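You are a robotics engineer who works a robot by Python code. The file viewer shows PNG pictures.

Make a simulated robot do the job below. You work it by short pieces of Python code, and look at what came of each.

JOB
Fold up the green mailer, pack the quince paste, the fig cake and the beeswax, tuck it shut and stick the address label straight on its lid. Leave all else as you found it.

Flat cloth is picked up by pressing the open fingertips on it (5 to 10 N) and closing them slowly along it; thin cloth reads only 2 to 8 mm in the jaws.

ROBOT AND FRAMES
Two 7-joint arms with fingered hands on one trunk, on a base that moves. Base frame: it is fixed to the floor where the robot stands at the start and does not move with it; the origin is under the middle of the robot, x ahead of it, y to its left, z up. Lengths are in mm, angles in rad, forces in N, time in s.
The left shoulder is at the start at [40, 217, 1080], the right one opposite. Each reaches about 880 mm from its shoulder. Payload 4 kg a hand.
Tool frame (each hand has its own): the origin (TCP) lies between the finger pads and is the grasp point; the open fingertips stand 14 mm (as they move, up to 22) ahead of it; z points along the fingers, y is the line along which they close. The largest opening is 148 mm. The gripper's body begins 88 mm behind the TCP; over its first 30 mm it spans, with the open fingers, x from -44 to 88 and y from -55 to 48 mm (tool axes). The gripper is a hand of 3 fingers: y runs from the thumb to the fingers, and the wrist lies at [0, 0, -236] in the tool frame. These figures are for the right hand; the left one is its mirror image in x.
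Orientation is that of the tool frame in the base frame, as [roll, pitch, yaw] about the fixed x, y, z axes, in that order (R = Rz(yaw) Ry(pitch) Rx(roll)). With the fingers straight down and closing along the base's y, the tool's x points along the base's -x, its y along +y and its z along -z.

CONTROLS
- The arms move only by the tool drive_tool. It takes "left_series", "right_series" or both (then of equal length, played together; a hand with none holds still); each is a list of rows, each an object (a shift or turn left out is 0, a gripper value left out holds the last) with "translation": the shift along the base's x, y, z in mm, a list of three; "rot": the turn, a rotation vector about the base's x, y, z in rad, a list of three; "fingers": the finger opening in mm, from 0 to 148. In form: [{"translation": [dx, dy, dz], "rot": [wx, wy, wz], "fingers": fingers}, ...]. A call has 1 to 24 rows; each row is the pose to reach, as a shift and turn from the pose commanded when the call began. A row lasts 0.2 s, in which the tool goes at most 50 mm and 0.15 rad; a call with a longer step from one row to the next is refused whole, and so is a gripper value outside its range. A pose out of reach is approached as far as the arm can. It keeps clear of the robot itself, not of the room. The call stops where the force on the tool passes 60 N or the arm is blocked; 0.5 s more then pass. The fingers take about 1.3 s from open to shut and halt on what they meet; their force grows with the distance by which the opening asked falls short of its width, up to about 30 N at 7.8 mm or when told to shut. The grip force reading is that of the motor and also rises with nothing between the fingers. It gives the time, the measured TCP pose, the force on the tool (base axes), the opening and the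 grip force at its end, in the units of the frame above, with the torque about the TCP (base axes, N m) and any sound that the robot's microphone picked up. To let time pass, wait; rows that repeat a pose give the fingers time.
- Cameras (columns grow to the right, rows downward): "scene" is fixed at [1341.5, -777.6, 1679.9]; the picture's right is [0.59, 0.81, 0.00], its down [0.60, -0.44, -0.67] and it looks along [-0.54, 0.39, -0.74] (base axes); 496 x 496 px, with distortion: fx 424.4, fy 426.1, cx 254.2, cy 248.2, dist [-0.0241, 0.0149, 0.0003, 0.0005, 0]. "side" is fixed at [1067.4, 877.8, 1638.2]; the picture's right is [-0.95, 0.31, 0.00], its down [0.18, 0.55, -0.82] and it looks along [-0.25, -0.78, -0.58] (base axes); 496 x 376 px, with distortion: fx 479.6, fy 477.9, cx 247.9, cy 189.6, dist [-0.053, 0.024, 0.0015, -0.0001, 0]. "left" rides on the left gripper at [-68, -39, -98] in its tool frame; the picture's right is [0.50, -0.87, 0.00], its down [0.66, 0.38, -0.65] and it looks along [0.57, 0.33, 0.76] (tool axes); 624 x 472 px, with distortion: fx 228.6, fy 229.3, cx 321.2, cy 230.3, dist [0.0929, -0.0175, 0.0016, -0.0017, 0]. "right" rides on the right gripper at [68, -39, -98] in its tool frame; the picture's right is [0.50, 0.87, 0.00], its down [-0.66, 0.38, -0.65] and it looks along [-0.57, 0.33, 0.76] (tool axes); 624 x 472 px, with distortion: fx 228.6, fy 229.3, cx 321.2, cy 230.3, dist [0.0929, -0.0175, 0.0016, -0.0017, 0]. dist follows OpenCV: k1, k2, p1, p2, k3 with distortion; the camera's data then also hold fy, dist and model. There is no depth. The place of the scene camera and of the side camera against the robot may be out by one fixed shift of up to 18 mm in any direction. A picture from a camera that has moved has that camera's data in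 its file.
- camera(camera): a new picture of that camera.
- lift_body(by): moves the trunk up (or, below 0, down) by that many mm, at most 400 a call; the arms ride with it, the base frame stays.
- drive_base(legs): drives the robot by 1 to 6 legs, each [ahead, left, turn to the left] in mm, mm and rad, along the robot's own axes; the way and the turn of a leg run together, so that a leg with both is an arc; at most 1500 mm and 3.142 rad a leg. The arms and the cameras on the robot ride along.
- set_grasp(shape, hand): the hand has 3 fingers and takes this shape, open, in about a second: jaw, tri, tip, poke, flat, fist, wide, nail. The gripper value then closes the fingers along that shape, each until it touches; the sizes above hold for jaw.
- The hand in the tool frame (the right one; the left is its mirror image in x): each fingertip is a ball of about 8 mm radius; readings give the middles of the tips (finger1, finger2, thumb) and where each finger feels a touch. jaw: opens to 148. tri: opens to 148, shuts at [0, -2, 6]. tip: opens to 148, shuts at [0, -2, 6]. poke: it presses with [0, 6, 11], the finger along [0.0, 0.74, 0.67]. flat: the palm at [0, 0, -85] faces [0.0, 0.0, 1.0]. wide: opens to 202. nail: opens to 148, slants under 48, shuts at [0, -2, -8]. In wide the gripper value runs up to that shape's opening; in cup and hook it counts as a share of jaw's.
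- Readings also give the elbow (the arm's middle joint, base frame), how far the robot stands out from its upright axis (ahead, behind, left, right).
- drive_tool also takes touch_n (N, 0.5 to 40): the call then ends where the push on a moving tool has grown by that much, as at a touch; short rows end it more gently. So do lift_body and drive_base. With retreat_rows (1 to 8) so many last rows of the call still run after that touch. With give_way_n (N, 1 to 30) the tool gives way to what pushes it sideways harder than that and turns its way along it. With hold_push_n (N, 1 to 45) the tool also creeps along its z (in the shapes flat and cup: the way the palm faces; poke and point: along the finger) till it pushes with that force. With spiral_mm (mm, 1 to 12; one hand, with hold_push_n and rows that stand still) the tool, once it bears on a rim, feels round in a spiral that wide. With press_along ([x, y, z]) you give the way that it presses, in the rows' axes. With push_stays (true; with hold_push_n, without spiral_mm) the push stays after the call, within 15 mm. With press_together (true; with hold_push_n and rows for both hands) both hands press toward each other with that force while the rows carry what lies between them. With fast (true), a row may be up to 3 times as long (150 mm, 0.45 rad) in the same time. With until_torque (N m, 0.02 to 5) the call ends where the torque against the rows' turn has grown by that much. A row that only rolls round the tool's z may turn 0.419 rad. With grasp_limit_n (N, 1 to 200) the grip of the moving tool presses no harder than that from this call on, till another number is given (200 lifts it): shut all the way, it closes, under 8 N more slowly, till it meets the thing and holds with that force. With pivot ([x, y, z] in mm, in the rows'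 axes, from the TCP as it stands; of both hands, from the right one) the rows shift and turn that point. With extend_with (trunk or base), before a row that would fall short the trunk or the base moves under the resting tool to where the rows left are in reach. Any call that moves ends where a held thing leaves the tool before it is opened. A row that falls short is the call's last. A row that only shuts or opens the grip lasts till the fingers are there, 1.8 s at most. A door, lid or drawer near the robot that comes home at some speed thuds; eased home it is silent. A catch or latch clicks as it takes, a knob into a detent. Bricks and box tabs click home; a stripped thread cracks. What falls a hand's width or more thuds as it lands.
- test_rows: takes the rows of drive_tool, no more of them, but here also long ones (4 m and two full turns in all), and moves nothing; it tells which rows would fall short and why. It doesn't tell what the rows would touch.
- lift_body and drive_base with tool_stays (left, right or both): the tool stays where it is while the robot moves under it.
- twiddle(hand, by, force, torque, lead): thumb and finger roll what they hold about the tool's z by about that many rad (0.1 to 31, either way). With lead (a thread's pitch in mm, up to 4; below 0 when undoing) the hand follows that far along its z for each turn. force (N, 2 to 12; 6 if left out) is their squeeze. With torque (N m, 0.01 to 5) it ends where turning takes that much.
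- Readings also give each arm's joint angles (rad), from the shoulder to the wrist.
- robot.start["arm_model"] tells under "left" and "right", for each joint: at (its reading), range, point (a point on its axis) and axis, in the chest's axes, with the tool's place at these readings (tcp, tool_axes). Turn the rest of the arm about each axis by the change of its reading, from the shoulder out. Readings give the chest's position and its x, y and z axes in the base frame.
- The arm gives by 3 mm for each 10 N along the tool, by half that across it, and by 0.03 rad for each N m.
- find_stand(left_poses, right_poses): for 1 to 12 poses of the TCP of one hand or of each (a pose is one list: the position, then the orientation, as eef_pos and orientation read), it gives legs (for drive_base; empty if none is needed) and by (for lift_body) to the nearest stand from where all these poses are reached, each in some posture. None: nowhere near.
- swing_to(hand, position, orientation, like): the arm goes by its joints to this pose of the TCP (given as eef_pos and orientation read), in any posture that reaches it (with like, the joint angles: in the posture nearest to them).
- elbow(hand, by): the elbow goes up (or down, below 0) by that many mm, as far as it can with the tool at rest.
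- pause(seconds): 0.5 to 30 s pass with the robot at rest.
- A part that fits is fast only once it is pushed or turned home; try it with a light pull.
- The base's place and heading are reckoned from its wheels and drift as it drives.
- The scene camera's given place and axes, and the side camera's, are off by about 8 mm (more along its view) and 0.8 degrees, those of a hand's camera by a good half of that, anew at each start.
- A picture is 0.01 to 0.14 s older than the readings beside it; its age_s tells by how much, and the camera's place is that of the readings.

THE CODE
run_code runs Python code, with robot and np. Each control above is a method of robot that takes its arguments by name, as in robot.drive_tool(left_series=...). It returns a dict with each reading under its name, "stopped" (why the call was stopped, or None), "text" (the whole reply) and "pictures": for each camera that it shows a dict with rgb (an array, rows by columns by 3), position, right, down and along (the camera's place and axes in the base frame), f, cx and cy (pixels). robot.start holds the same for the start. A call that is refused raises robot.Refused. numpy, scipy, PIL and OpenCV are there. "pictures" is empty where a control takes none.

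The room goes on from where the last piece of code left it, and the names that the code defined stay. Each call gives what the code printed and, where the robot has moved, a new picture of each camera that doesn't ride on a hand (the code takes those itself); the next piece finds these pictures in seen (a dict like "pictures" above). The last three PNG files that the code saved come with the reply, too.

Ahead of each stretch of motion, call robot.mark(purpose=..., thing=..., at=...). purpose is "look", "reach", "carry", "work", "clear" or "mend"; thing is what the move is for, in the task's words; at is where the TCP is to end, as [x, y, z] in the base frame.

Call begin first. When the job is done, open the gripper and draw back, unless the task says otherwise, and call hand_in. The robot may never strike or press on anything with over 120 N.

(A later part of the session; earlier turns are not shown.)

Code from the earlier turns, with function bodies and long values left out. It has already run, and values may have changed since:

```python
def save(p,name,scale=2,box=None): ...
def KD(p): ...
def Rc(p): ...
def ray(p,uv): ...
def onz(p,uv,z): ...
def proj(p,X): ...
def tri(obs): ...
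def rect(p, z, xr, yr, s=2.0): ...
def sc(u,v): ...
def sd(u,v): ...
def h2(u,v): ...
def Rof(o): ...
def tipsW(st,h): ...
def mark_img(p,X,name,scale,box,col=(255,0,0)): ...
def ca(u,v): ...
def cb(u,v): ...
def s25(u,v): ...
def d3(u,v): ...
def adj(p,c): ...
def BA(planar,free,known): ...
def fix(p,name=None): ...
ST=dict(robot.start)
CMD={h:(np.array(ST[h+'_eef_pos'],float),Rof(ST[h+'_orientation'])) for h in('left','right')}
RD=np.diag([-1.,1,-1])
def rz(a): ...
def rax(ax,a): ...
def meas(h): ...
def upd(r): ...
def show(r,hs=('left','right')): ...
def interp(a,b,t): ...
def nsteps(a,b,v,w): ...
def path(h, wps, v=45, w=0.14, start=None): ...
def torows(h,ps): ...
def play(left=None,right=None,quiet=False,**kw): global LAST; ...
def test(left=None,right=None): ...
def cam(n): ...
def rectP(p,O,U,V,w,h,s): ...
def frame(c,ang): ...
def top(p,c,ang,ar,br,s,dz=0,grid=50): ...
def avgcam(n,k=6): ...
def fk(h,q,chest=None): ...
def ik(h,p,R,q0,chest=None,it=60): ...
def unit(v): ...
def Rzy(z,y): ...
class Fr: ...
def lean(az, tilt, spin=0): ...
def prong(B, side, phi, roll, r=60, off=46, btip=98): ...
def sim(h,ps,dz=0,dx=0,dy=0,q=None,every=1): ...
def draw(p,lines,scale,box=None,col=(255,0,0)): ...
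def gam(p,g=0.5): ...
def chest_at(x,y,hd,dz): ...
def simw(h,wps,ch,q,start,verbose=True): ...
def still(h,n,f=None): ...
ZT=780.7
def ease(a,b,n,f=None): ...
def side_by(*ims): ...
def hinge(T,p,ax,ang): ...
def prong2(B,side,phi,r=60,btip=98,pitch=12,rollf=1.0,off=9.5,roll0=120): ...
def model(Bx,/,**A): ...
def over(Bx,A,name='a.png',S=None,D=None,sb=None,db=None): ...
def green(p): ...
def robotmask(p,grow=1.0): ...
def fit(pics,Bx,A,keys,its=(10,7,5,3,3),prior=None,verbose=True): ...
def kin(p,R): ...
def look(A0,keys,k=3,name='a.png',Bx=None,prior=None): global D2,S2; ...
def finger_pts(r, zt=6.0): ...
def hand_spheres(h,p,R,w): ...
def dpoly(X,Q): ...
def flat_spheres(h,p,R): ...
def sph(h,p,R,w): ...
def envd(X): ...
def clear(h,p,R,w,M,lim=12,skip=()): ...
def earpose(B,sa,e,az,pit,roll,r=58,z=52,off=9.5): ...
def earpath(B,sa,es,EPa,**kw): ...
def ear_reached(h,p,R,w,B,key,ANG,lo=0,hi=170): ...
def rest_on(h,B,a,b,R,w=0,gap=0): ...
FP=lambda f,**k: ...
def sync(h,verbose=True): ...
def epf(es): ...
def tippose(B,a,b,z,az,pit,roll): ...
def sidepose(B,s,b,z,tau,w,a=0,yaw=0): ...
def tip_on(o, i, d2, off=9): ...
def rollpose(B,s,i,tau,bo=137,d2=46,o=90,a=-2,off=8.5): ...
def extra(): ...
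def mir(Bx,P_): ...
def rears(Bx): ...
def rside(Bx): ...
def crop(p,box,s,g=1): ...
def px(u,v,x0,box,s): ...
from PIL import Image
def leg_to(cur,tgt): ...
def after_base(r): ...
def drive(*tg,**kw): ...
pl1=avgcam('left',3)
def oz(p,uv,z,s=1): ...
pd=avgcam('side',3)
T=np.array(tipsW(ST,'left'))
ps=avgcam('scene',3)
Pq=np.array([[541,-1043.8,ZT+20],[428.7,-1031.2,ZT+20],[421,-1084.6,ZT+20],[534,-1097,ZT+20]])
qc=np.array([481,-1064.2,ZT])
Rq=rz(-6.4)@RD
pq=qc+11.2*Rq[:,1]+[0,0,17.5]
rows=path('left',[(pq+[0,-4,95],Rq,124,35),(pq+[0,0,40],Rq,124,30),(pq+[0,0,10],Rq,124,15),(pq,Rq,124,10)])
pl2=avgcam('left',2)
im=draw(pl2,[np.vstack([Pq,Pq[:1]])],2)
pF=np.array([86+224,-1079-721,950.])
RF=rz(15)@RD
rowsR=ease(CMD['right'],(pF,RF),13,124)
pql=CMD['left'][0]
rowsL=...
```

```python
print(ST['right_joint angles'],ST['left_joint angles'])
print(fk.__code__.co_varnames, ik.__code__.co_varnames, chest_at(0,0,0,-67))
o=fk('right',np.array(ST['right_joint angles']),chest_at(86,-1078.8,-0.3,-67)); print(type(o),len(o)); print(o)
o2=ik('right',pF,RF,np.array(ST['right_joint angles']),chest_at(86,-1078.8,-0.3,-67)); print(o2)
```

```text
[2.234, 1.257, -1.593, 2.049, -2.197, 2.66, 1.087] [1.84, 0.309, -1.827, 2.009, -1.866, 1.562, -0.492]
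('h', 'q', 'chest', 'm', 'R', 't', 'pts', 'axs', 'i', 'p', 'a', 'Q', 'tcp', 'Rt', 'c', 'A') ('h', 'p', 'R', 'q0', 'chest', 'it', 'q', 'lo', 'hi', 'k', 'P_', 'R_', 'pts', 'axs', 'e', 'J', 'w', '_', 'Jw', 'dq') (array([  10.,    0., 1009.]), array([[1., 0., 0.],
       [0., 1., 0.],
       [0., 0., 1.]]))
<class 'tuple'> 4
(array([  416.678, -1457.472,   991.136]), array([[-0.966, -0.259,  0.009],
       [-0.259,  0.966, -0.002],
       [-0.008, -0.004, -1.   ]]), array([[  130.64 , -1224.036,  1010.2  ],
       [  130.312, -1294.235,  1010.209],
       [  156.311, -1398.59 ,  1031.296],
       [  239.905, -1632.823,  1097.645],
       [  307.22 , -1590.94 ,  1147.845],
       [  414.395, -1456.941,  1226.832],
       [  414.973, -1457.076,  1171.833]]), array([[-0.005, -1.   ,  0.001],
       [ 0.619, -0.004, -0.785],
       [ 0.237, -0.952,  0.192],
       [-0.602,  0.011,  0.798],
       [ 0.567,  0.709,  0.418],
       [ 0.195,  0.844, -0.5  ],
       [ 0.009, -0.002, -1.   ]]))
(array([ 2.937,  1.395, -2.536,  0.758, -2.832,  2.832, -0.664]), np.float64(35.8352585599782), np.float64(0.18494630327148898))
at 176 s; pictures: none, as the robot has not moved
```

```python
RNG={h:np.array(robot.start['arm_model'][h]['range']) for h in ('left','right')}
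EASEL=np.array([[545,-560,781],[667,-964,781],[800,-907,1042],[671,-514,1040]],float)
def quadpts(Q,n=25):
    u=np.linspace(0,1,n)[:,None,None]; v=np.linspace(0,1,n)[None,:,None]
    return ((1-u)*(1-v)*Q[0]+u*(1-v)*Q[1]+u*v*Q[2]+(1-u)*v*Q[3]).reshape(-1,3)
EP=quadpts(EASEL)
def segd(P,a,b):
    d=b-a; t=np.clip((P-a)@d/(d@d),0,1); return np.linalg.norm(P-(a+t[:,None]*d),axis=1).min()
def armclear(h,q,ch,P):
    tcp,Rt,pts,_=fk(h,q,ch)
    return [round(segd(P,pts[1],pts[3])-60),round(segd(P,pts[3],pts[5])-55),round(segd(P,pts[5],tcp-90*Rt[:,2])-55)]
def sols(h,p,R,ch,n=60,seed=0):
    rg=np.random.default_rng(seed); out=[]
    for i in range(n):
        q0=rg.uniform(RNG[h][:,0],RNG[h][:,1]); q,e1,e2=ik(h,p,R,q0,ch,120)
        if e1<1 and e2<0.01: out.append(q)
    return sorted(out,key=lambda q:(q[5]>0,q[2]>0,q[2]))
for stand in [(150,-1005,75,-67),(130,-1020,60,-67)]:
    ch=chest_at(*stand)
    for z in (797,):
        print(stand,z)
        for q in sols('right',np.array([906,-927,z]),rz(90)@RD,ch,50):
            if q[5]>0: print('  ',np.round(q,2),np.round(fk('right',q,ch)[2][3]),armclear('right',q,ch,EP))
```

```text
(150, -1005, 75, -67) 797
   [ 2.72  1.79 -2.31  1.34 -2.83  2.46 -0.06] [  717. -1115.   949.] [122, 38, 53]
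   [ 1.95  1.72 -1.79  1.34 -2.39  2.12  0.2 ] [  718. -1130.   996.] [148, 38, 53]
   [ 1.58  1.71 -1.51  1.34 -2.26  2.02  0.26] [  717. -1133.  1012.] [155, 37, 53]
   [-1.06  2.51 -1.25  1.34  0.59  1.31 -0.81] [ 663. -840. 1140.] [87, -18, 53]
   [ 0.75  1.77 -0.91  1.34 -1.94  1.76  0.38] [  715. -1129.  1059.] [168, 36, 53]
   [ 0.42  1.84 -0.75  1.34 -1.72  1.59  0.42] [  712. -1120.  1090.] [172, 34, 53]
   [-0.61  1.38  0.94  1.34 -2.67  2.34  0.04] [  718. -1122.   964.] [131, 38, 53]
   [-0.82  1.4   1.08  1.34 -2.55  2.25  0.12] [  718. -1126.   977.] [139, 38, 53]
   [-0.97  1.42  1.19  1.34 -2.48  2.19  0.16] [  718. -1128.   985.] [143, 38, 53]
   [ 1.18  0.65  1.2   1.34  0.8   2.83 -1.76] [ 671. -831.  916.] [-32, -49, 53]
   [ 1.18  0.65  1.2   1.34  0.8   2.83 -1.76] [ 671. -831.  916.] [-32, -49, 53]
   [ 1.18  0.65  1.2   1.34  0.8   2.83 -1.76] [ 671. -831.  916.] [-32, -49, 53]
   [ 1.18  0.65  1.2   1.34  0.8   2.83 -1.76] [ 671. -831.  916.] [-32, -49, 53]
   [ 1.23  0.63  1.24  1.34  0.87  2.66 -1.64] [ 669. -822.  928.] [-27, -50, 53]
   [-1.12  1.42  1.29  1.34 -2.42  2.14  0.19] [  718. -1130.   992.] [147, 38, 53]
   [ 1.82  0.58  1.69  1.34  0.81  1.64 -1.06] [ 660. -804. 1080.] [47, -41, 53]
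   [ 1.83  0.58  1.7   1.34  0.8   1.63 -1.05] [ 660. -805. 1082.] [49, -41, 53]
(130, -1020, 60, -67) 797
   [ 2.13  1.11 -2.52  1.04 -1.61  1.59  0.33] [  697. -1106.  1085.] [163, 29, 53]
   [ 1.78  1.21 -1.85  1.04 -2.06  1.88  0.27] [  703. -1120.  1036.] [156, 33, 53]
   [ 1.59  1.21 -1.52  1.04 -2.27  2.01  0.2 ] [  704. -1120.  1015.] [149, 34, 53]
   [ 1.22  1.16 -0.87  1.04 -2.73  2.3  -0.  ] [  703. -1110.   973.] [127, 34, 53]
   [ 1.17  1.14 -0.77  1.04 -2.83  2.36 -0.06] [  702. -1106.   965.] [121, 33, 53]
   [-0.98  2.54 -0.54  1.04 -0.15  1.2  -0.15] [ 658. -977. 1152.] [133, -2, 53]
   [ 1.01  1.01 -0.31  1.04  2.83  2.73 -0.46] [  696. -1080.   929.] [87, 28, 53]
   [-0.88  2.27 -0.02  1.04 -0.92  1.29  0.22] [  681. -1055.  1138.] [153, 18, 53]
   [-0.96  2.08  0.47  1.04 -1.47  1.52  0.33] [  695. -1098.  1098.] [163, 27, 53]
   [-1.04  2.02  0.69  1.04 -1.66  1.62  0.33] [  698. -1108.  1080.] [163, 30, 53]
   [-1.08  2.    0.77  1.04 -1.72  1.66  0.33] [  699. -1111.  1073.] [163, 30, 53]
   [-1.12  1.98  0.86  1.04 -1.79  1.7   0.32] [  700. -1113.  1066.] [162, 31, 53]
   [ 1.23  0.46  0.88  1.04  1.08  2.83 -1.4 ] [ 649. -914.  922.] [10, -51, 53]
   [ 1.23  0.46  0.88  1.04  1.08  2.83 -1.4 ] [ 649. -914.  922.] [10, -51, 53]
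   [ 1.23  0.46  0.88  1.04  1.08  2.83 -1.4 ] [ 649. -914.  923.] [10, -51, 53]
   [ 1.23  0.46  0.88  1.04  1.08  2.83 -1.4 ] [ 649. -914.  922.] [10, -51, 53]
   [ 1.23  0.46  0.88  1.04  1.08  2.83 -1.4 ] [ 649. -914.  923.] [10, -51, 53]
   [ 1.26  0.43  0.94  1.04  1.1   2.71 -1.33] [ 647. -906.  930.] [14, -49, 53]
   [ 1.85  0.37  1.96  1.04  0.62  1.56 -0.7 ] [ 635. -888. 1091.] [96, -41, 53]
at 176 s; pictures: none, as the robot has not moved
```

```python
for z in (900,880):
  for (a,l) in [(224,-721),(330,-690)]:
    pF=np.array([86+a,-1079+l,z]); 
    mid=(CMD['right'][0]+pF)/2; mid[2]=z+10
    rowsR=ease(CMD['right'],(pF,RF),13,124)
    print(z,a,l,robot.test_rows(right_series=[dict(translation=[float(x) for x in (p-CMD['right'][0])]) for p,_,_ in rowsR])['text'].split('\n')[0])
```

```text
900 224 -721 right hand would fall short: row 5, 6, 7, 8, 9, 10, 11, 12, 13 (row 5: joint 1, 6 at its end (1 is at the shoulder); short by 9.0 mm and 0.0 rad; another posture of the arm reaches the last pose; with extend_with the robot looks for a place from which the rows are in reach)
900 330 -690 every row is in reach
880 224 -721 right hand would fall short: row 5, 6, 7, 8, 9, 10, 11, 12, 13 (row 5: joint 1, 6 at its end (1 is at the shoulder); short by 7.0 mm and 0.0 rad; another posture of the arm reaches the last pose; with extend_with the robot looks for a place from which the rows are in reach)
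880 330 -690 every row is in reach
at 176 s; pictures: scene, side
```

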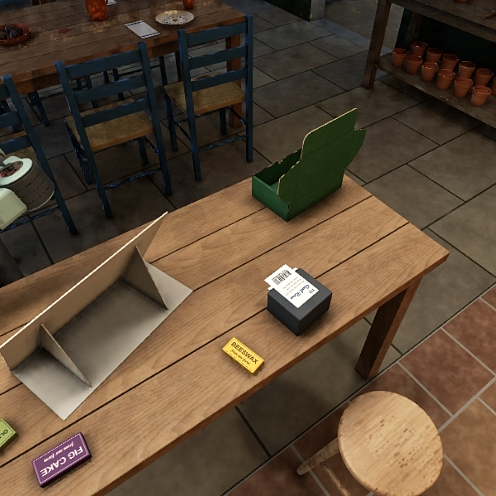

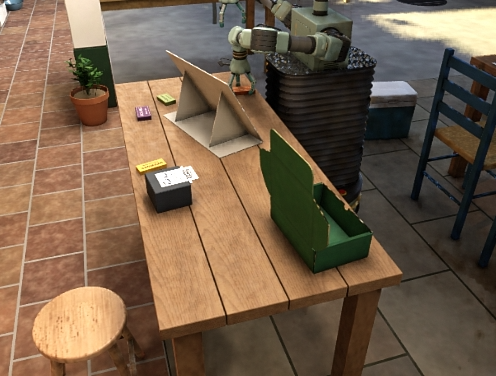

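```python
pF=np.array([86+325-3,-1079-690-2,900.]); RF=rz(23)@RD
rowsR=ease(CMD['right'],(pF,RF),13,124)
rowsL=path('left',[(pql+[0,0,6],Rq,0,6),(pql+[0,0,25],Rq,0,19)])+ease((pql+[0,0,25],Rq),(np.array([86+400,-1079+90,940.]),rz(-25)@RD),11,0)
t=test(left=rowsL,right=rowsR)
if 'short' not in t['text']:
    robot.mark(purpose='carry',thing='quince paste',at=[486,-989,940])
    r=play(left=rowsL,right=rowsR); extra()
    print(ST['right_joint angles'],ST['right_elbow'],ST['stands out'],ST['left_fingertips'])
    pl3=avgcam('left',2); pr3=avgcam('right',2)
    side_by(Image.fromarray(pl3['rgb']),Image.fromarray(pr3['rgb'])).save('l.png')
```

```text
every row is in reach
left fingertips at the last pose, as now bent (base frame): [[527.0, -984.0, 933.0], [463.0, -953.0, 933.0], [467.0, -1031.0, 933.0]]
right fingertips at the last pose, as now bent (base frame): [[339.0, -1762.0, 894.0], [450.0, -1714.0, 894.0], [435.0, -1835.0, 894.0]]
t 179.3 stopped: None
  left pos [487.9, -988.2, 938.0] ori [3.139, -0.004, 2.708] F [0.1, 0.1, -1.8] T [0.0, 0.0, 0.01] w 65.7 g 13.3
  right pos [406.6, -1769.6, 899.7] ori [3.141, -0.001, -2.735] F [-0.6, 0.1, -0.1] T [0.04, -0.02, 0.02] w 121.4 g 0.0
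  > left_touch: [[-24.5, 13.1, 5.2], [27.1, 12.9, 3.8], [-0.1, -43.4, 6.1]]
[]
[2.367, 1.506, -1.991, 1.22, -2.653, 2.51, -0.148] [164.2, -1654.5, 1040.4] [473.0, 276.0, 426.0, 780.0] [[-24.9, 17.9, 4.1], [27.2, 16.9, 3.8], [0.3, -48.5, 6.4]]
at 179 s; pictures: scene, side, l.png
```

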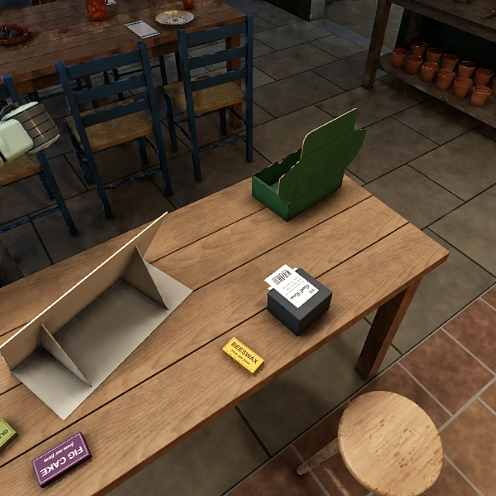

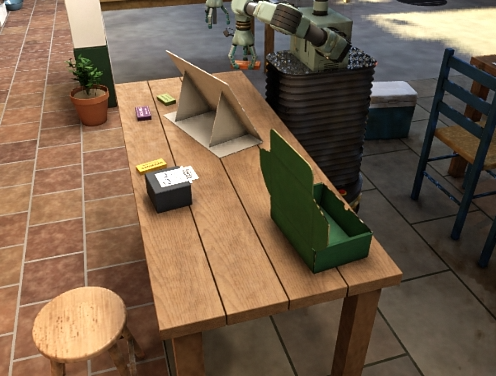

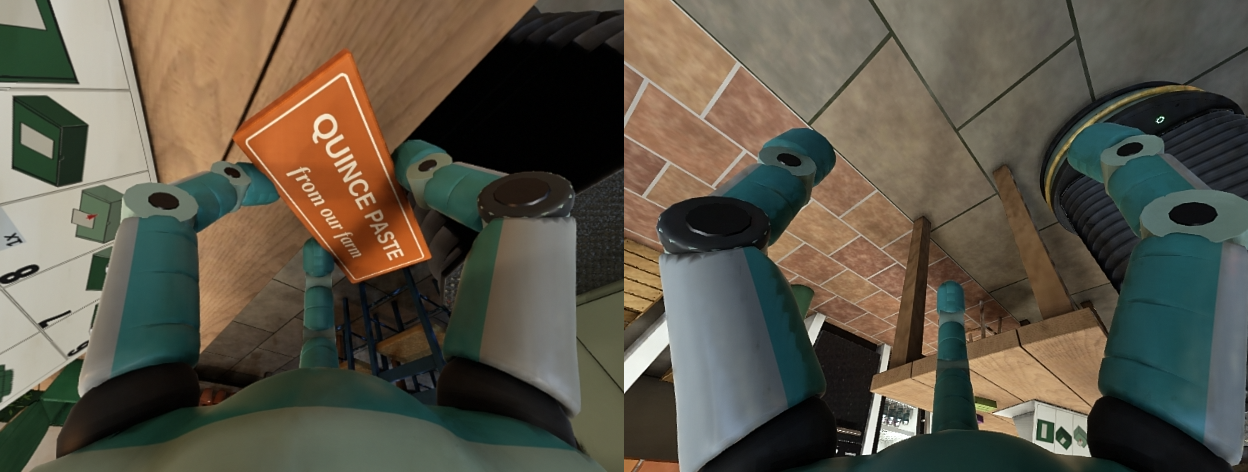

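```python
crop(pr3,(230,70,560,420),4).save('a.png')
for n,uv,z in [('leg foot',(370,171),0),('leg foot2',(384,166),0),('corner',(472,307),ZT-40),('farcorner',(251,392),ZT)]: print(n,np.round(oz(pr3,uv,z)))
```

```text
leg foot [  473. -1298.     0.]
leg foot2 [  410. -1281.    -0.]
corner [  372. -1317.   741.]
farcorner [  996. -1315.   781.]
at 179 s; pictures: a.png
```

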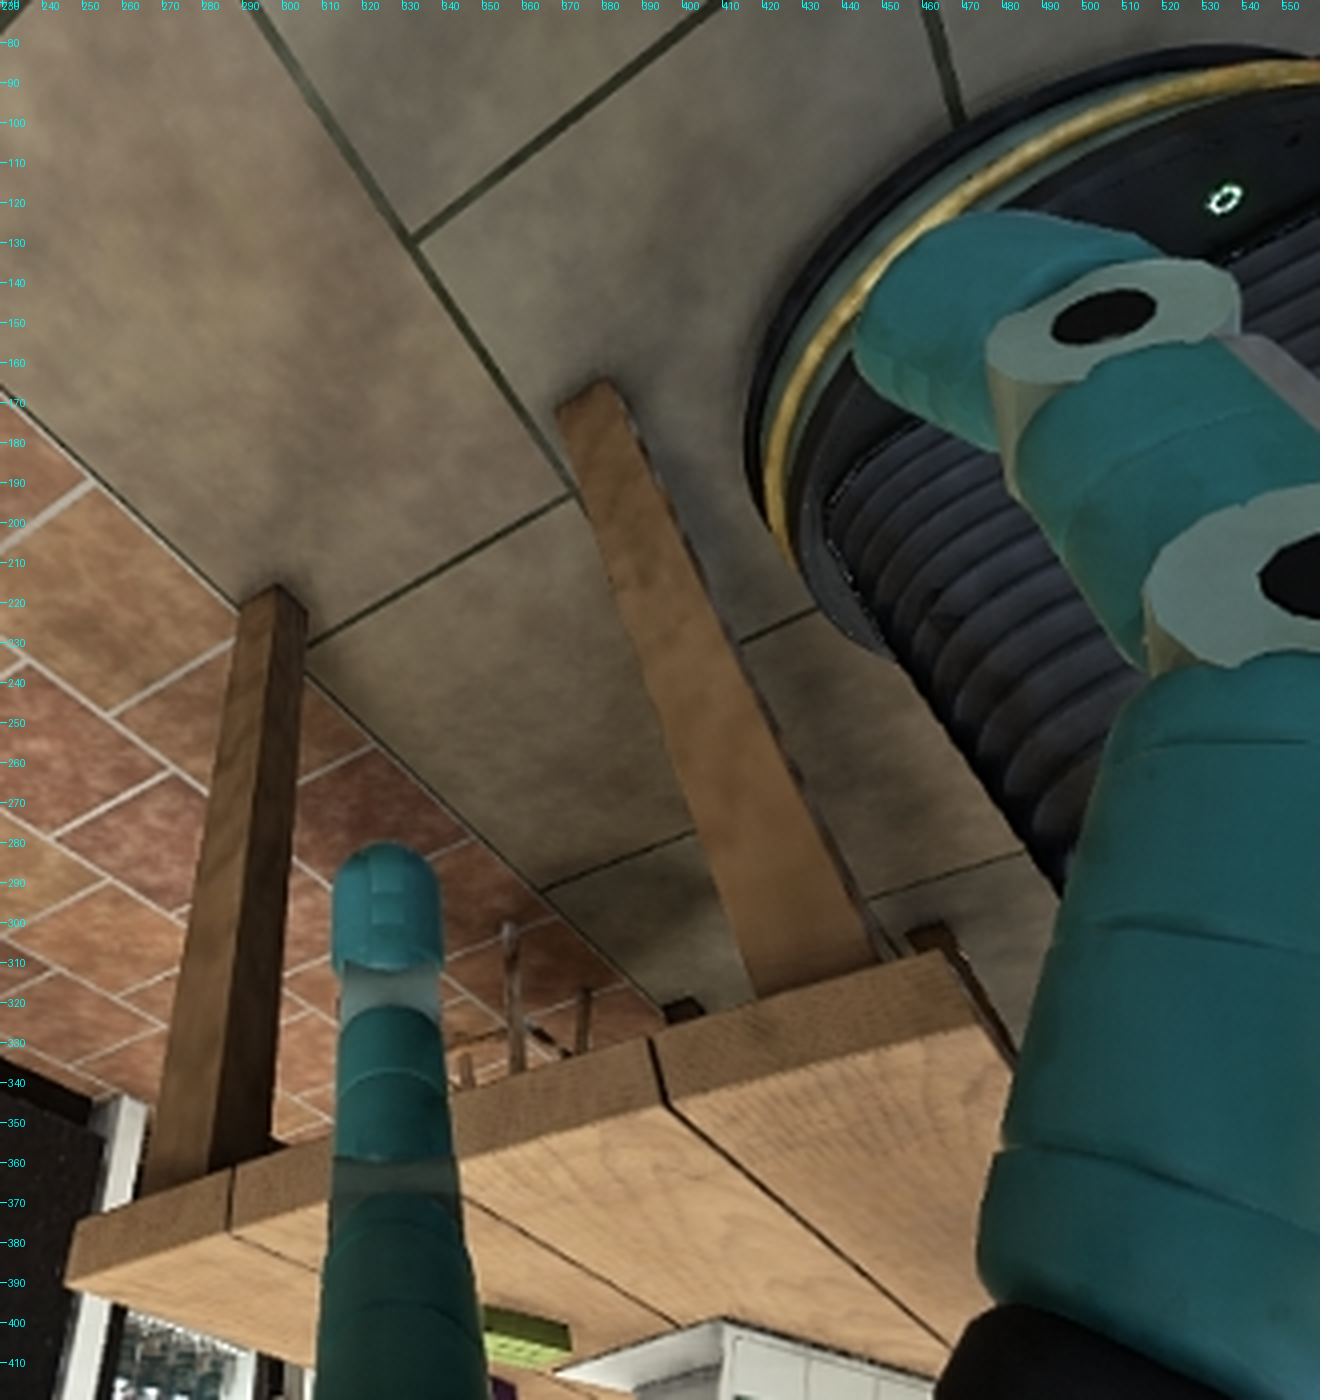

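```python
robot.mark(purpose='reach',thing='fig cake',at=[895,-1045,900])
r=drive((132,-1073,67))
print(ST['left_fingertips'])
pr4=avgcam('right',3); save(pr4,'l.png',2)
ps=avgcam('scene',3); pd=avgcam('side',3)
```

```text
legs [[44.117, -21.653, 1.175]]
t 182.7 stopped None base 130.8 -1070.8 68.8 chest [135.5, -1069.8, 1012.3]
  left [190.0, -661.6, 938.1] [3.138, -0.006, -2.366] w 65.8 g 13.7 F [0.5, 0.9, -1.4] elbow [-87.0, -634.5, 1189.1]
  right [895.3, -1014.5, 899.0] [3.141, -0.001, -1.524] w 121.4 g 0.0 F [0.0, 0.3, 0.5] elbow [704.2, -1199.4, 1042.5]
[[-23.8, 17.4, 3.9], [27.2, 17.4, 5.1], [0.3, -48.5, 6.4]]
at 183 s; pictures: scene, side, l.png
```

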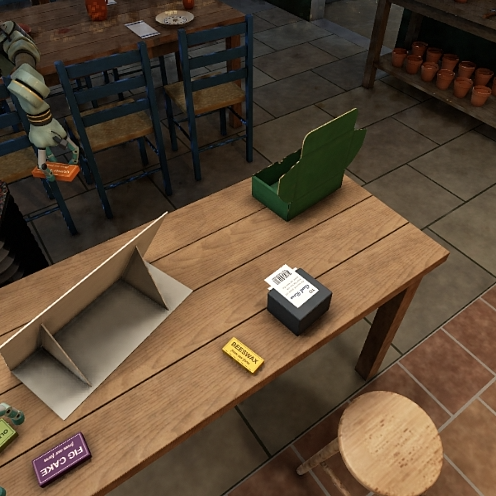

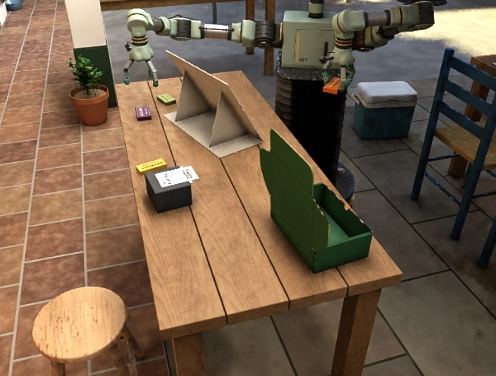

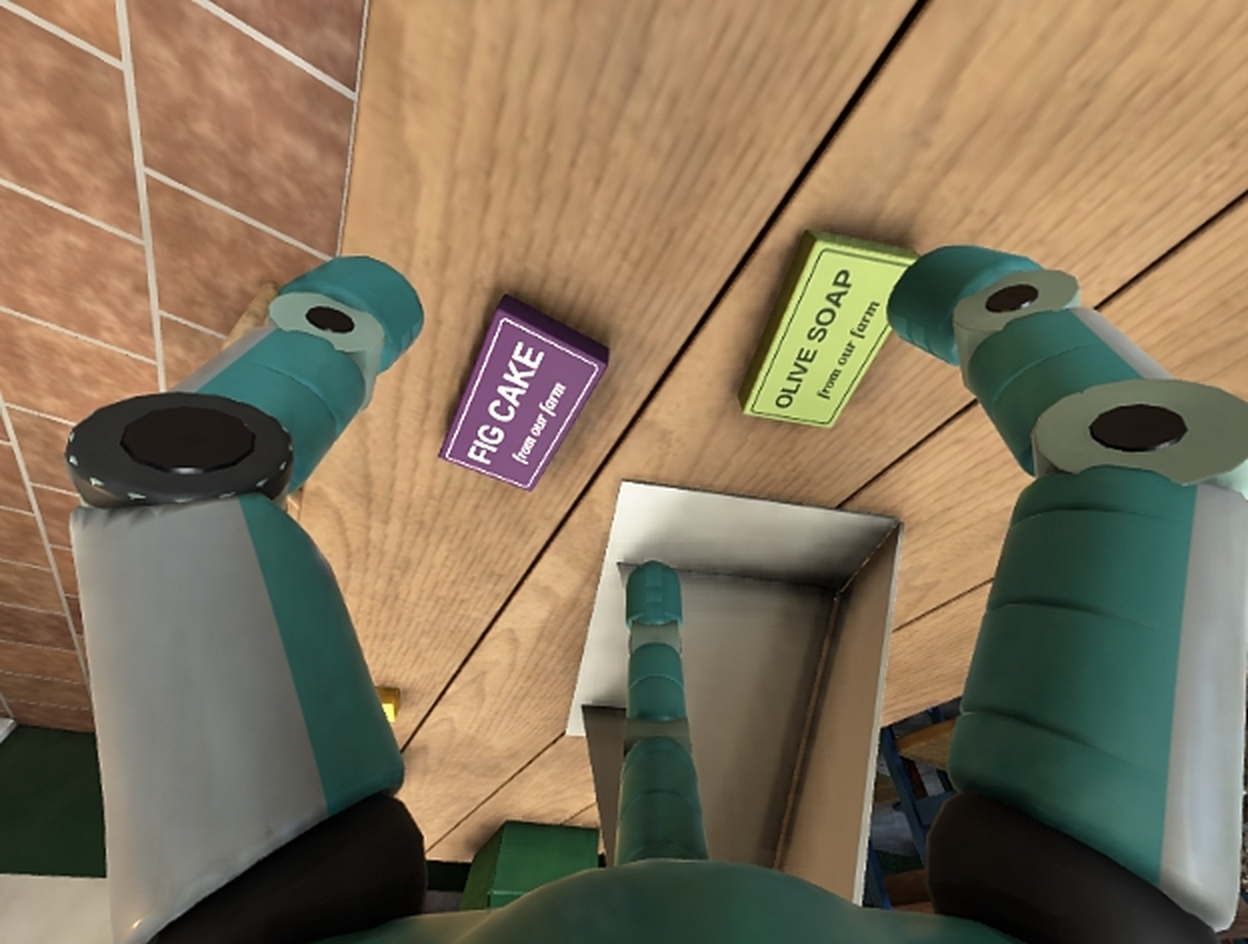

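```python
crop(pr4,(210,135,320,255),9).save('a.png')
for h in (16,20,24):
    P=np.array([oz(pr4,uv,ZT+h,2) for uv in [(498,309),(606,364),(530,490),(440,457)]])
    print(h,np.round(P[:,:2],1).tolist(),np.linalg.norm(P-np.roll(P,1,0),axis=1).round(1),P.mean(0).round(1))
print('bottom',[np.round(oz(pr4,uv,ZT,2),1) for uv in [(505,295),(608,349)]])
print('easel',[np.round(oz(pr4,uv,ZT+2,2),1) for uv in [(621,480),(567,735),(901,521)]])
print('olive',[np.round(oz(pr4,uv,ZT+15,2),1) for uv in [(812,243),(745,415),(830,427)]])
for h in ('left','right'):
    T=np.array(tipsW(ST,h)); print(h,np.round(proj(pd,T),1).tolist(),np.round(proj(ps,T),1).tolist())
side_by(crop(pd,(115,45,175,105),8),crop(pd,(310,45,370,105),8),crop(ps,(25,135,85,195),8)).save('b.png')
```

```text
16 [[944.8, -975.0], [891.8, -977.5], [888.3, -878.6], [940.8, -876.1]] [99.  53.1 99.  52.6] [ 916.4 -926.8  796.7]
20 [[944.7, -977.1], [892.7, -979.6], [889.3, -882.6], [940.7, -880.2]] [97.  52.1 97.  51.5] [ 916.8 -929.9  800.7]
24 [[944.5, -979.2], [893.6, -981.6], [890.2, -886.7], [940.6, -884.2]] [95.  51.  95.  50.4] [ 917.2 -932.9  804.7]
bottom [array([ 945.2, -974.7,  780.7]), array([ 891.5, -977.3,  780.7])]
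easel [array([ 839.8, -903.7,  782.7]), array([ 680.8, -514.2,  782.7]), array([ 660.9, -974. ,  782.7])]
olive [array([  847.7, -1068.5,   795.7]), array([ 814.4, -990.5,  795.7]), array([  770.9, -1008.8,   795.7])]
left [[342.8, 81.6], [346.9, 77.3], [328.3, 77.0]] [[62.7, 160.8], [46.7, 159.4], [44.3, 174.8]]
right [[148.8, 71.0], [154.9, 81.6], [126.1, 79.8]] [[-48.8, 463.0], [22.0, 418.4], [6.3, 492.0]]
at 183 s; pictures: a.png, b.png
```

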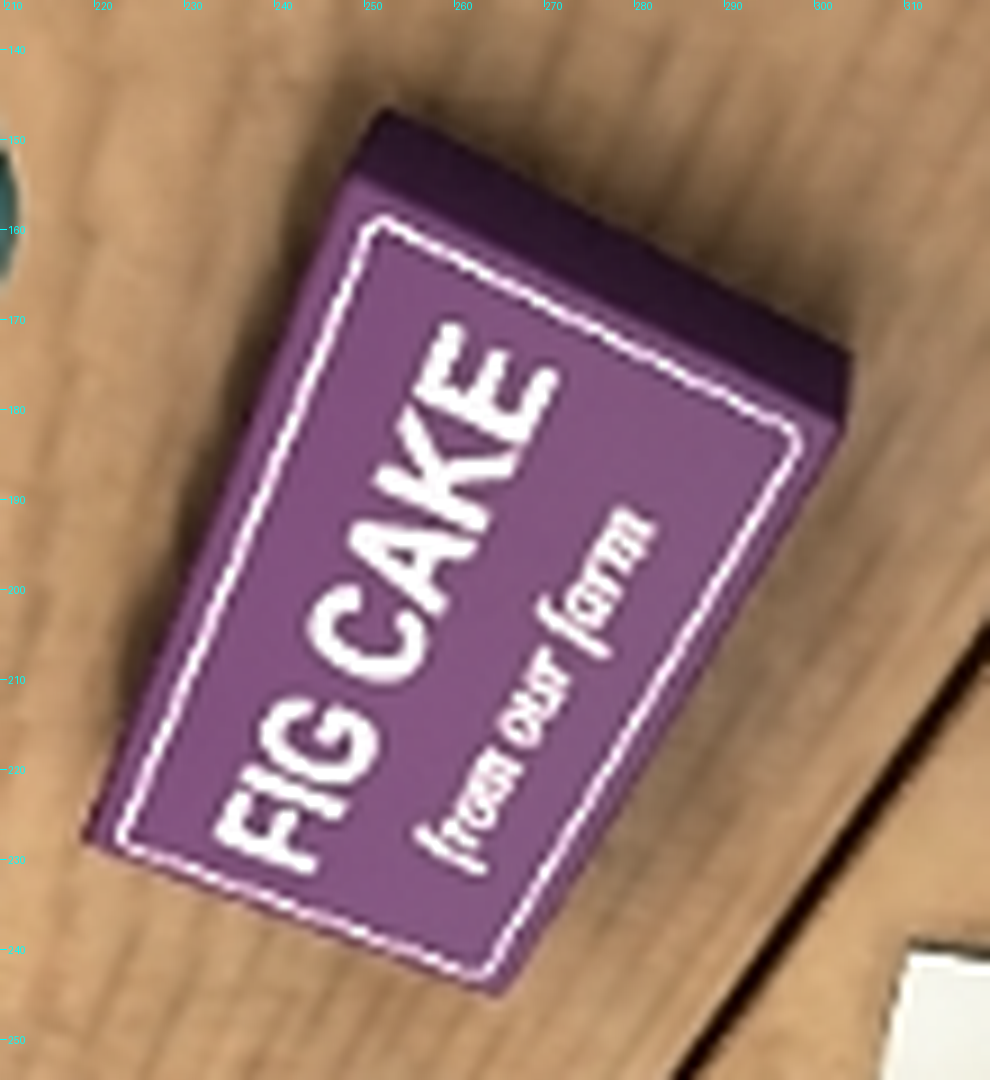

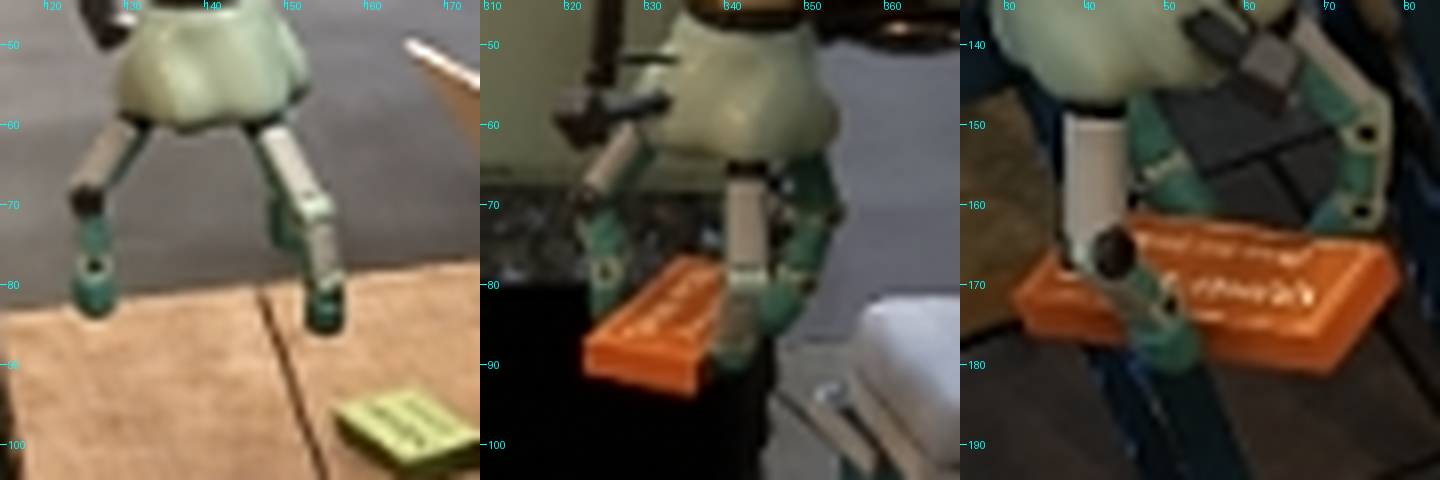

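```python
print(np.round(proj(pd,EASEL),1).tolist())
fc=np.array([916.4,-926.6,ZT]); Rf=rz(92.2)@RD
pf=fc+11*Rf[:,1]+[0,0,16.6]
ch=(np.array(ST['chest position']),rz(68.8))
q,e1,e2=ik('right',pf,Rf,np.array(ST['right_joint angles']),ch); print(np.round(q,2),e1,e2,np.round(fk('right',q,ch)[2][3]),armclear('right',q,ch,EP+[0,-9,0]))
rows=path('right',[(pf+[0,-35,80],Rf,124,30),(pf+[2,-6,52],Rf,124,22),(pf+[1,0,28],Rf,124,24),(pf+[0,0,8],Rf,124,12),(pf,Rf,124,8)])
t=test(right=rows)
if 'short' not in t['text'] and min(armclear('right',q,ch,EP+[0,-9,0]))>20:
    robot.mark(purpose='reach',thing='fig cake',at=[float(x) for x in pf])
    r=play(right=rows); extra(); print(ST['right_elbow'],ST['right_joint angles'])
    pr5=avgcam('right',2)
    Pf=np.array([[944.8,-975,ZT+16],[891.8,-977.5,ZT+16],[888.3,-878.6,ZT+16],[940.8,-876.1,ZT+16]])
    draw(pr5,[np.vstack([Pf,Pf[:1]])],2).save('l.png')
```

```text
[[261.1, 139.9], [202.2, 100.0], [167.8, 47.3], [230.0, 81.9]]
[ 1.92  1.31 -2.02  1.06 -2.02  1.84  0.3 ] 0.11279297635095889 0.0004380297500592296 [  714. -1131.  1043.] [157, 29, 51]
every row is in reach
right fingertips at the last pose, as now bent (base frame): [[871.0, -988.0, 792.0], [867.0, -867.0, 793.0], [974.0, -924.0, 793.0]]
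t 185.6 stopped: None
  right pos [904.5, -925.1, 798.4] ori [3.139, -0.002, -1.533] F [0.5, -0.2, 0.3] T [0.03, 0.01, -0.03] w 121.5 g 0.0
  > left_touch: [[-24.1, 13.0, 5.6], [26.8, 12.5, 4.5], [-0.1, -43.3, 6.2]]
[]
[716.1, -1135.5, 1036.4] [1.838, 1.347, -1.861, 1.096, -2.121, 1.909, 0.293]
at 186 s; pictures: scene, side, l.png
```

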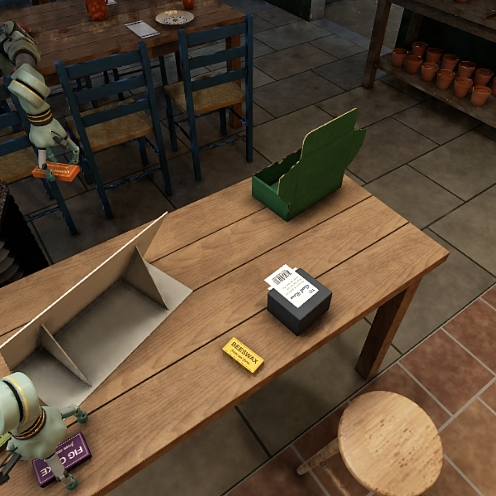

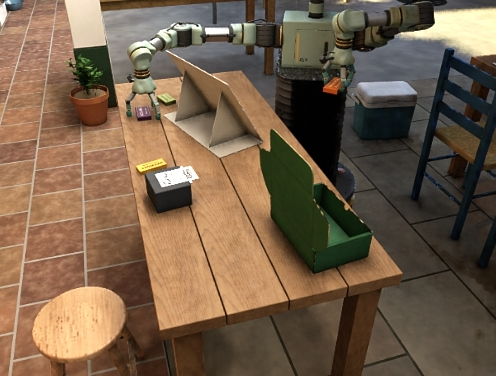

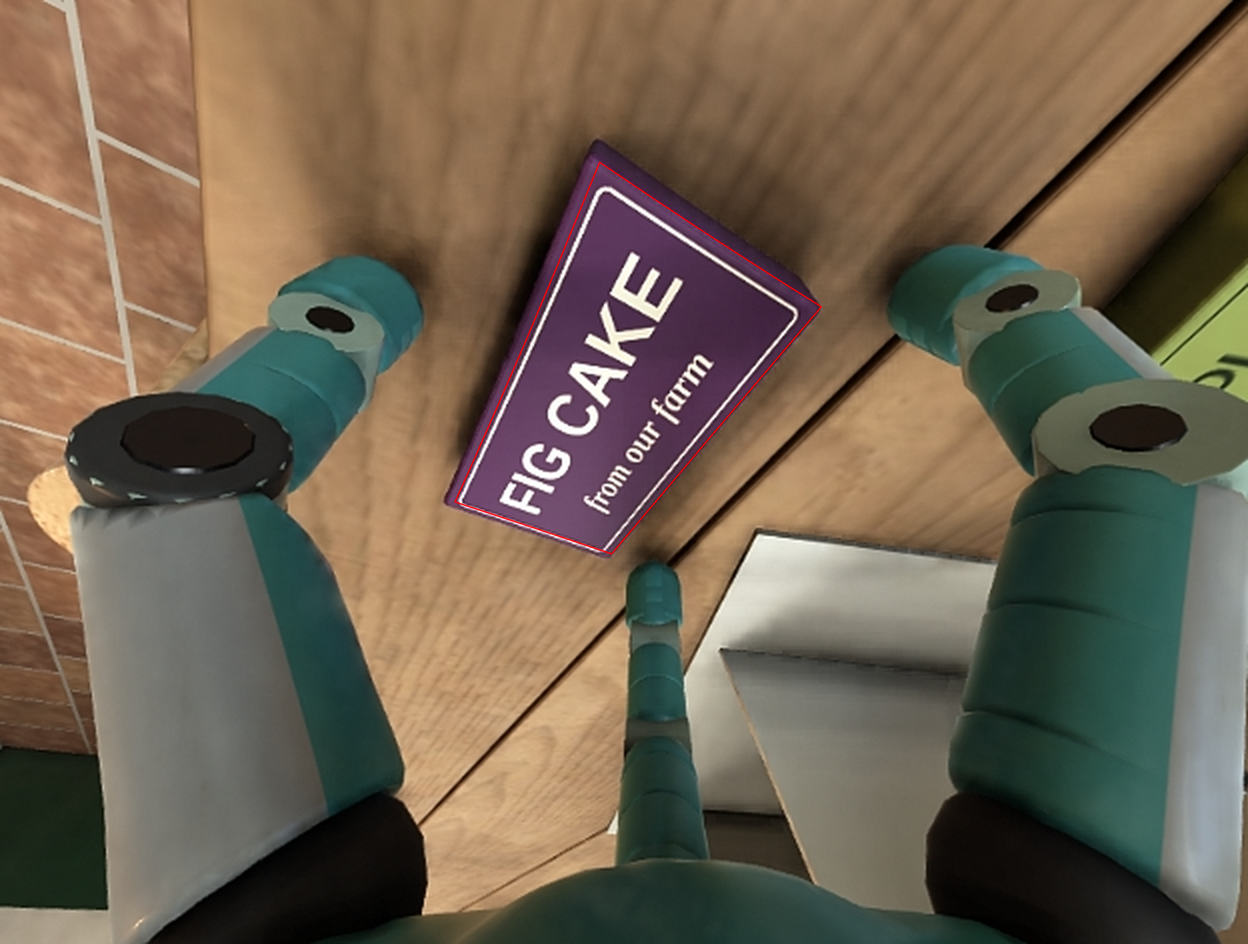

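```python
pf2=pf+[1,-1,-2.5]
r=play(right=[(pf2,Rf,100),(pf2,Rf,0)],grasp_limit_n=12)
print(ST['right_fingertips'])
if ST['right_width']>55:
    robot.mark(purpose='carry',thing='fig cake',at=[900,-960,900])
    rows=path('right',[(pf2+[0,0,6],Rf,0,6),(pf2+[0,0,25],Rf,0,19)])+ease((pf2+[0,0,25],Rf),(np.array([890,-965,905.]),Rf),5,0)
    t=test(right=rows)
    if 'short' not in t['text']:
        r=play(right=rows); extra(); print(ST['right_fingertips'],ST['right_joint angles'],ST['right_elbow'])
    pr6=avgcam('right',2); save(pr6,'l.png',1.5 if False else 2)
```

```text
t 188.3 stopped: None
  right pos [905.0, -927.8, 796.4] ori [3.139, -0.002, -1.533] F [-0.1, 0.0, -0.2] T [-0.01, 0.0, 0.02] w 70.2 g 0.0
  > left_touch: [[-23.5, 13.0, 5.4], [26.5, 13.4, 5.1], [-0.2, -42.9, 6.0]]
  > right_touch: [[29.9, 11.5, 5.9], [-29.8, 11.1, 5.4], [-0.2, -44.2, 6.4]]
[[31.1, 17.3, 6.5], [-29.7, 18.2, 5.4], [-0.1, -51.3, 6.0]]
every row is in reach
right fingertips at the last pose, as now bent (base frame): [[872.0, -995.0, 900.0], [869.0, -935.0, 900.0], [939.0, -963.0, 900.0]]
t 190.2 stopped: None
  right pos [887.0, -965.4, 906.7] ori [3.141, -0.001, -1.533] F [-0.1, 1.4, -1.8] T [-0.03, -0.01, 0.02] w 56.3 g 11.9
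  > left_touch: [[-23.8, 12.6, 4.8], [26.8, 13.4, 5.0], [0.3, -42.9, 6.1]]
  > right_touch: [[19.7, 11.6, 4.7], -, [0.7, -41.7, 5.4]]
[]
[[19.7, 17.2, 6.3], [-12.3, 7.0, 1.1], [0.2, -47.0, 5.3]] [2.232, 1.401, -1.923, 1.18, -2.506, 2.409, 0.005] [707.6, -1167.5, 1061.9]
at 190 s; pictures: scene, side, l.png
```

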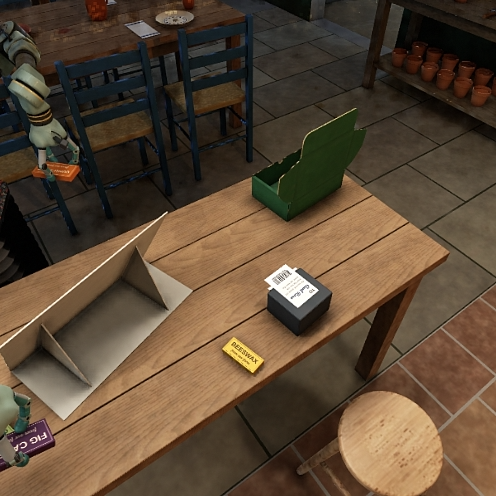

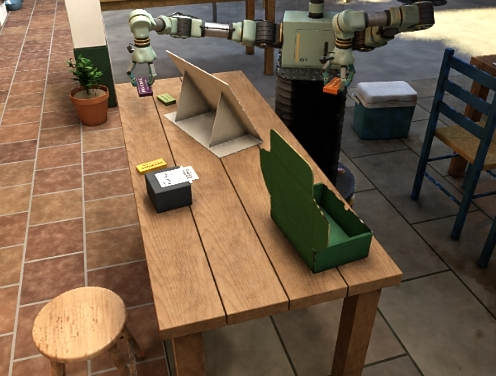

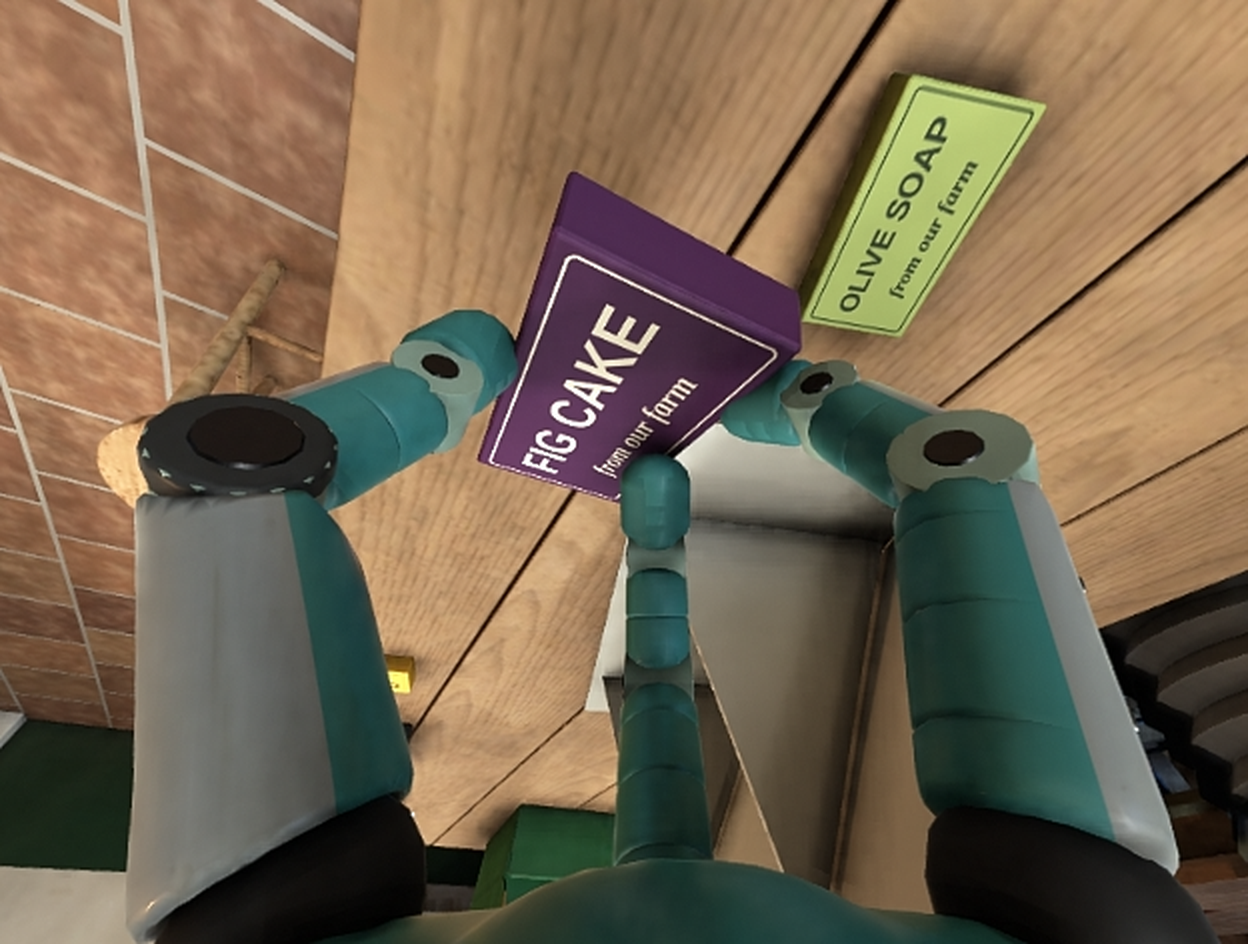

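```python
from scipy.optimize import least_squares
from scipy.spatial.transform import Rotation as Rot
def packfit(p,h,dims,obs,s=2,x0=None):
    pt,Rt=meas(h); L,W,H=dims
    def pts(x,S): return pt+(x[:3]+(np.array(S)*[L/2,W/2,H/2])@Rot.from_rotvec(x[3:6]).as_matrix().T)@Rt.T
    S=[o[0] for o in obs]; U=(np.array([o[1] for o in obs],float)+0.5)/s-0.5
    f=least_squares(lambda x:(proj(p,pts(x,S))-U).ravel(),x0 if x0 is not None else np.array([0,-11,7,0,0,0.]))
    return f.x,np.abs(f.fun).max(),pts
# tool-frame corner signs: x along length, y across, z down
x,e,ptsf=packfit(pr6,'right',(99,53,16),[((1,-1,-1),(563,228)),((1,1,-1),(800,345)),((-1,-1,-1),(479,462)),((1,-1,1),(574,172)),((1,1,1),(798,291))])
print(np.round(x[:3],1),np.round(np.degrees(x[3:]),1),e)
C8=[(i,j,k) for i in(-1,1) for j in (-1,1) for k in (-1,1)]
print(np.round(ptsf(x,C8)-meas('right')[0],1))
```

```text
[ -1.  -13.   15.4] [ 4.7 19.9 -3.2] 0.9101670708757865
[[ 34.6  53.3 -23. ]
 [ 36.2  47.9 -38. ]
 [-17.9  47.7 -26.7]
 [-16.3  42.3 -41.7]
 [ 42.2 -39.4  10.9]
 [ 43.8 -44.8  -4.1]
 [-10.4 -45.    7.2]
 [ -8.8 -50.4  -7.8]]
at 190 s; pictures: none, as the robot has not moved
```

```python
robot.mark(purpose='mend',thing='fig cake',at=[903,-935,806])
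p0=np.array([903,-935,0.])
rows=path('right',[(p0+[0,0,845],Rf,0,25),(p0+[0,0,826],Rf,0,10),(p0+[0,0,806],Rf,0,5)])
r=play(right=rows); extra()
r=play(right=[(p0+[0,0,805],Rf,75),(p0+[0,0,803],Rf,95),(p0+[0,0,800],Rf,112)]); extra()
pr7=avgcam('right',2); save(pr7,'l.png',2)
```

```text
t 192.5 stopped: None
  right pos [902.9, -931.8, 807.9] ori [3.138, 0.004, -1.537] F [0.5, -0.9, 2.0] T [0.14, 0.06, 0.0] w 57.5 g 12.2
  > left_touch: [[-24.2, 13.3, 4.8], [26.8, 13.4, 5.4], [0.5, -43.1, 6.4]]
  > right_touch: [[22.8, 8.3, 6.1], [-5.4, 6.4, 7.0], [0.7, -43.5, 6.7]]
[]
t 193.7 stopped: None
  right pos [902.2, -934.6, 807.1] ori [3.137, 0.012, -1.536] F [-0.5, 0.1, 0.0] T [0.04, -0.03, -0.01] w 104.8 g 0.1
  > left_touch: [[-24.5, 12.5, 5.3], [26.4, 12.5, 5.0], [0.0, -42.8, 5.3]]
[]
at 194 s; pictures: scene, side, l.png
```

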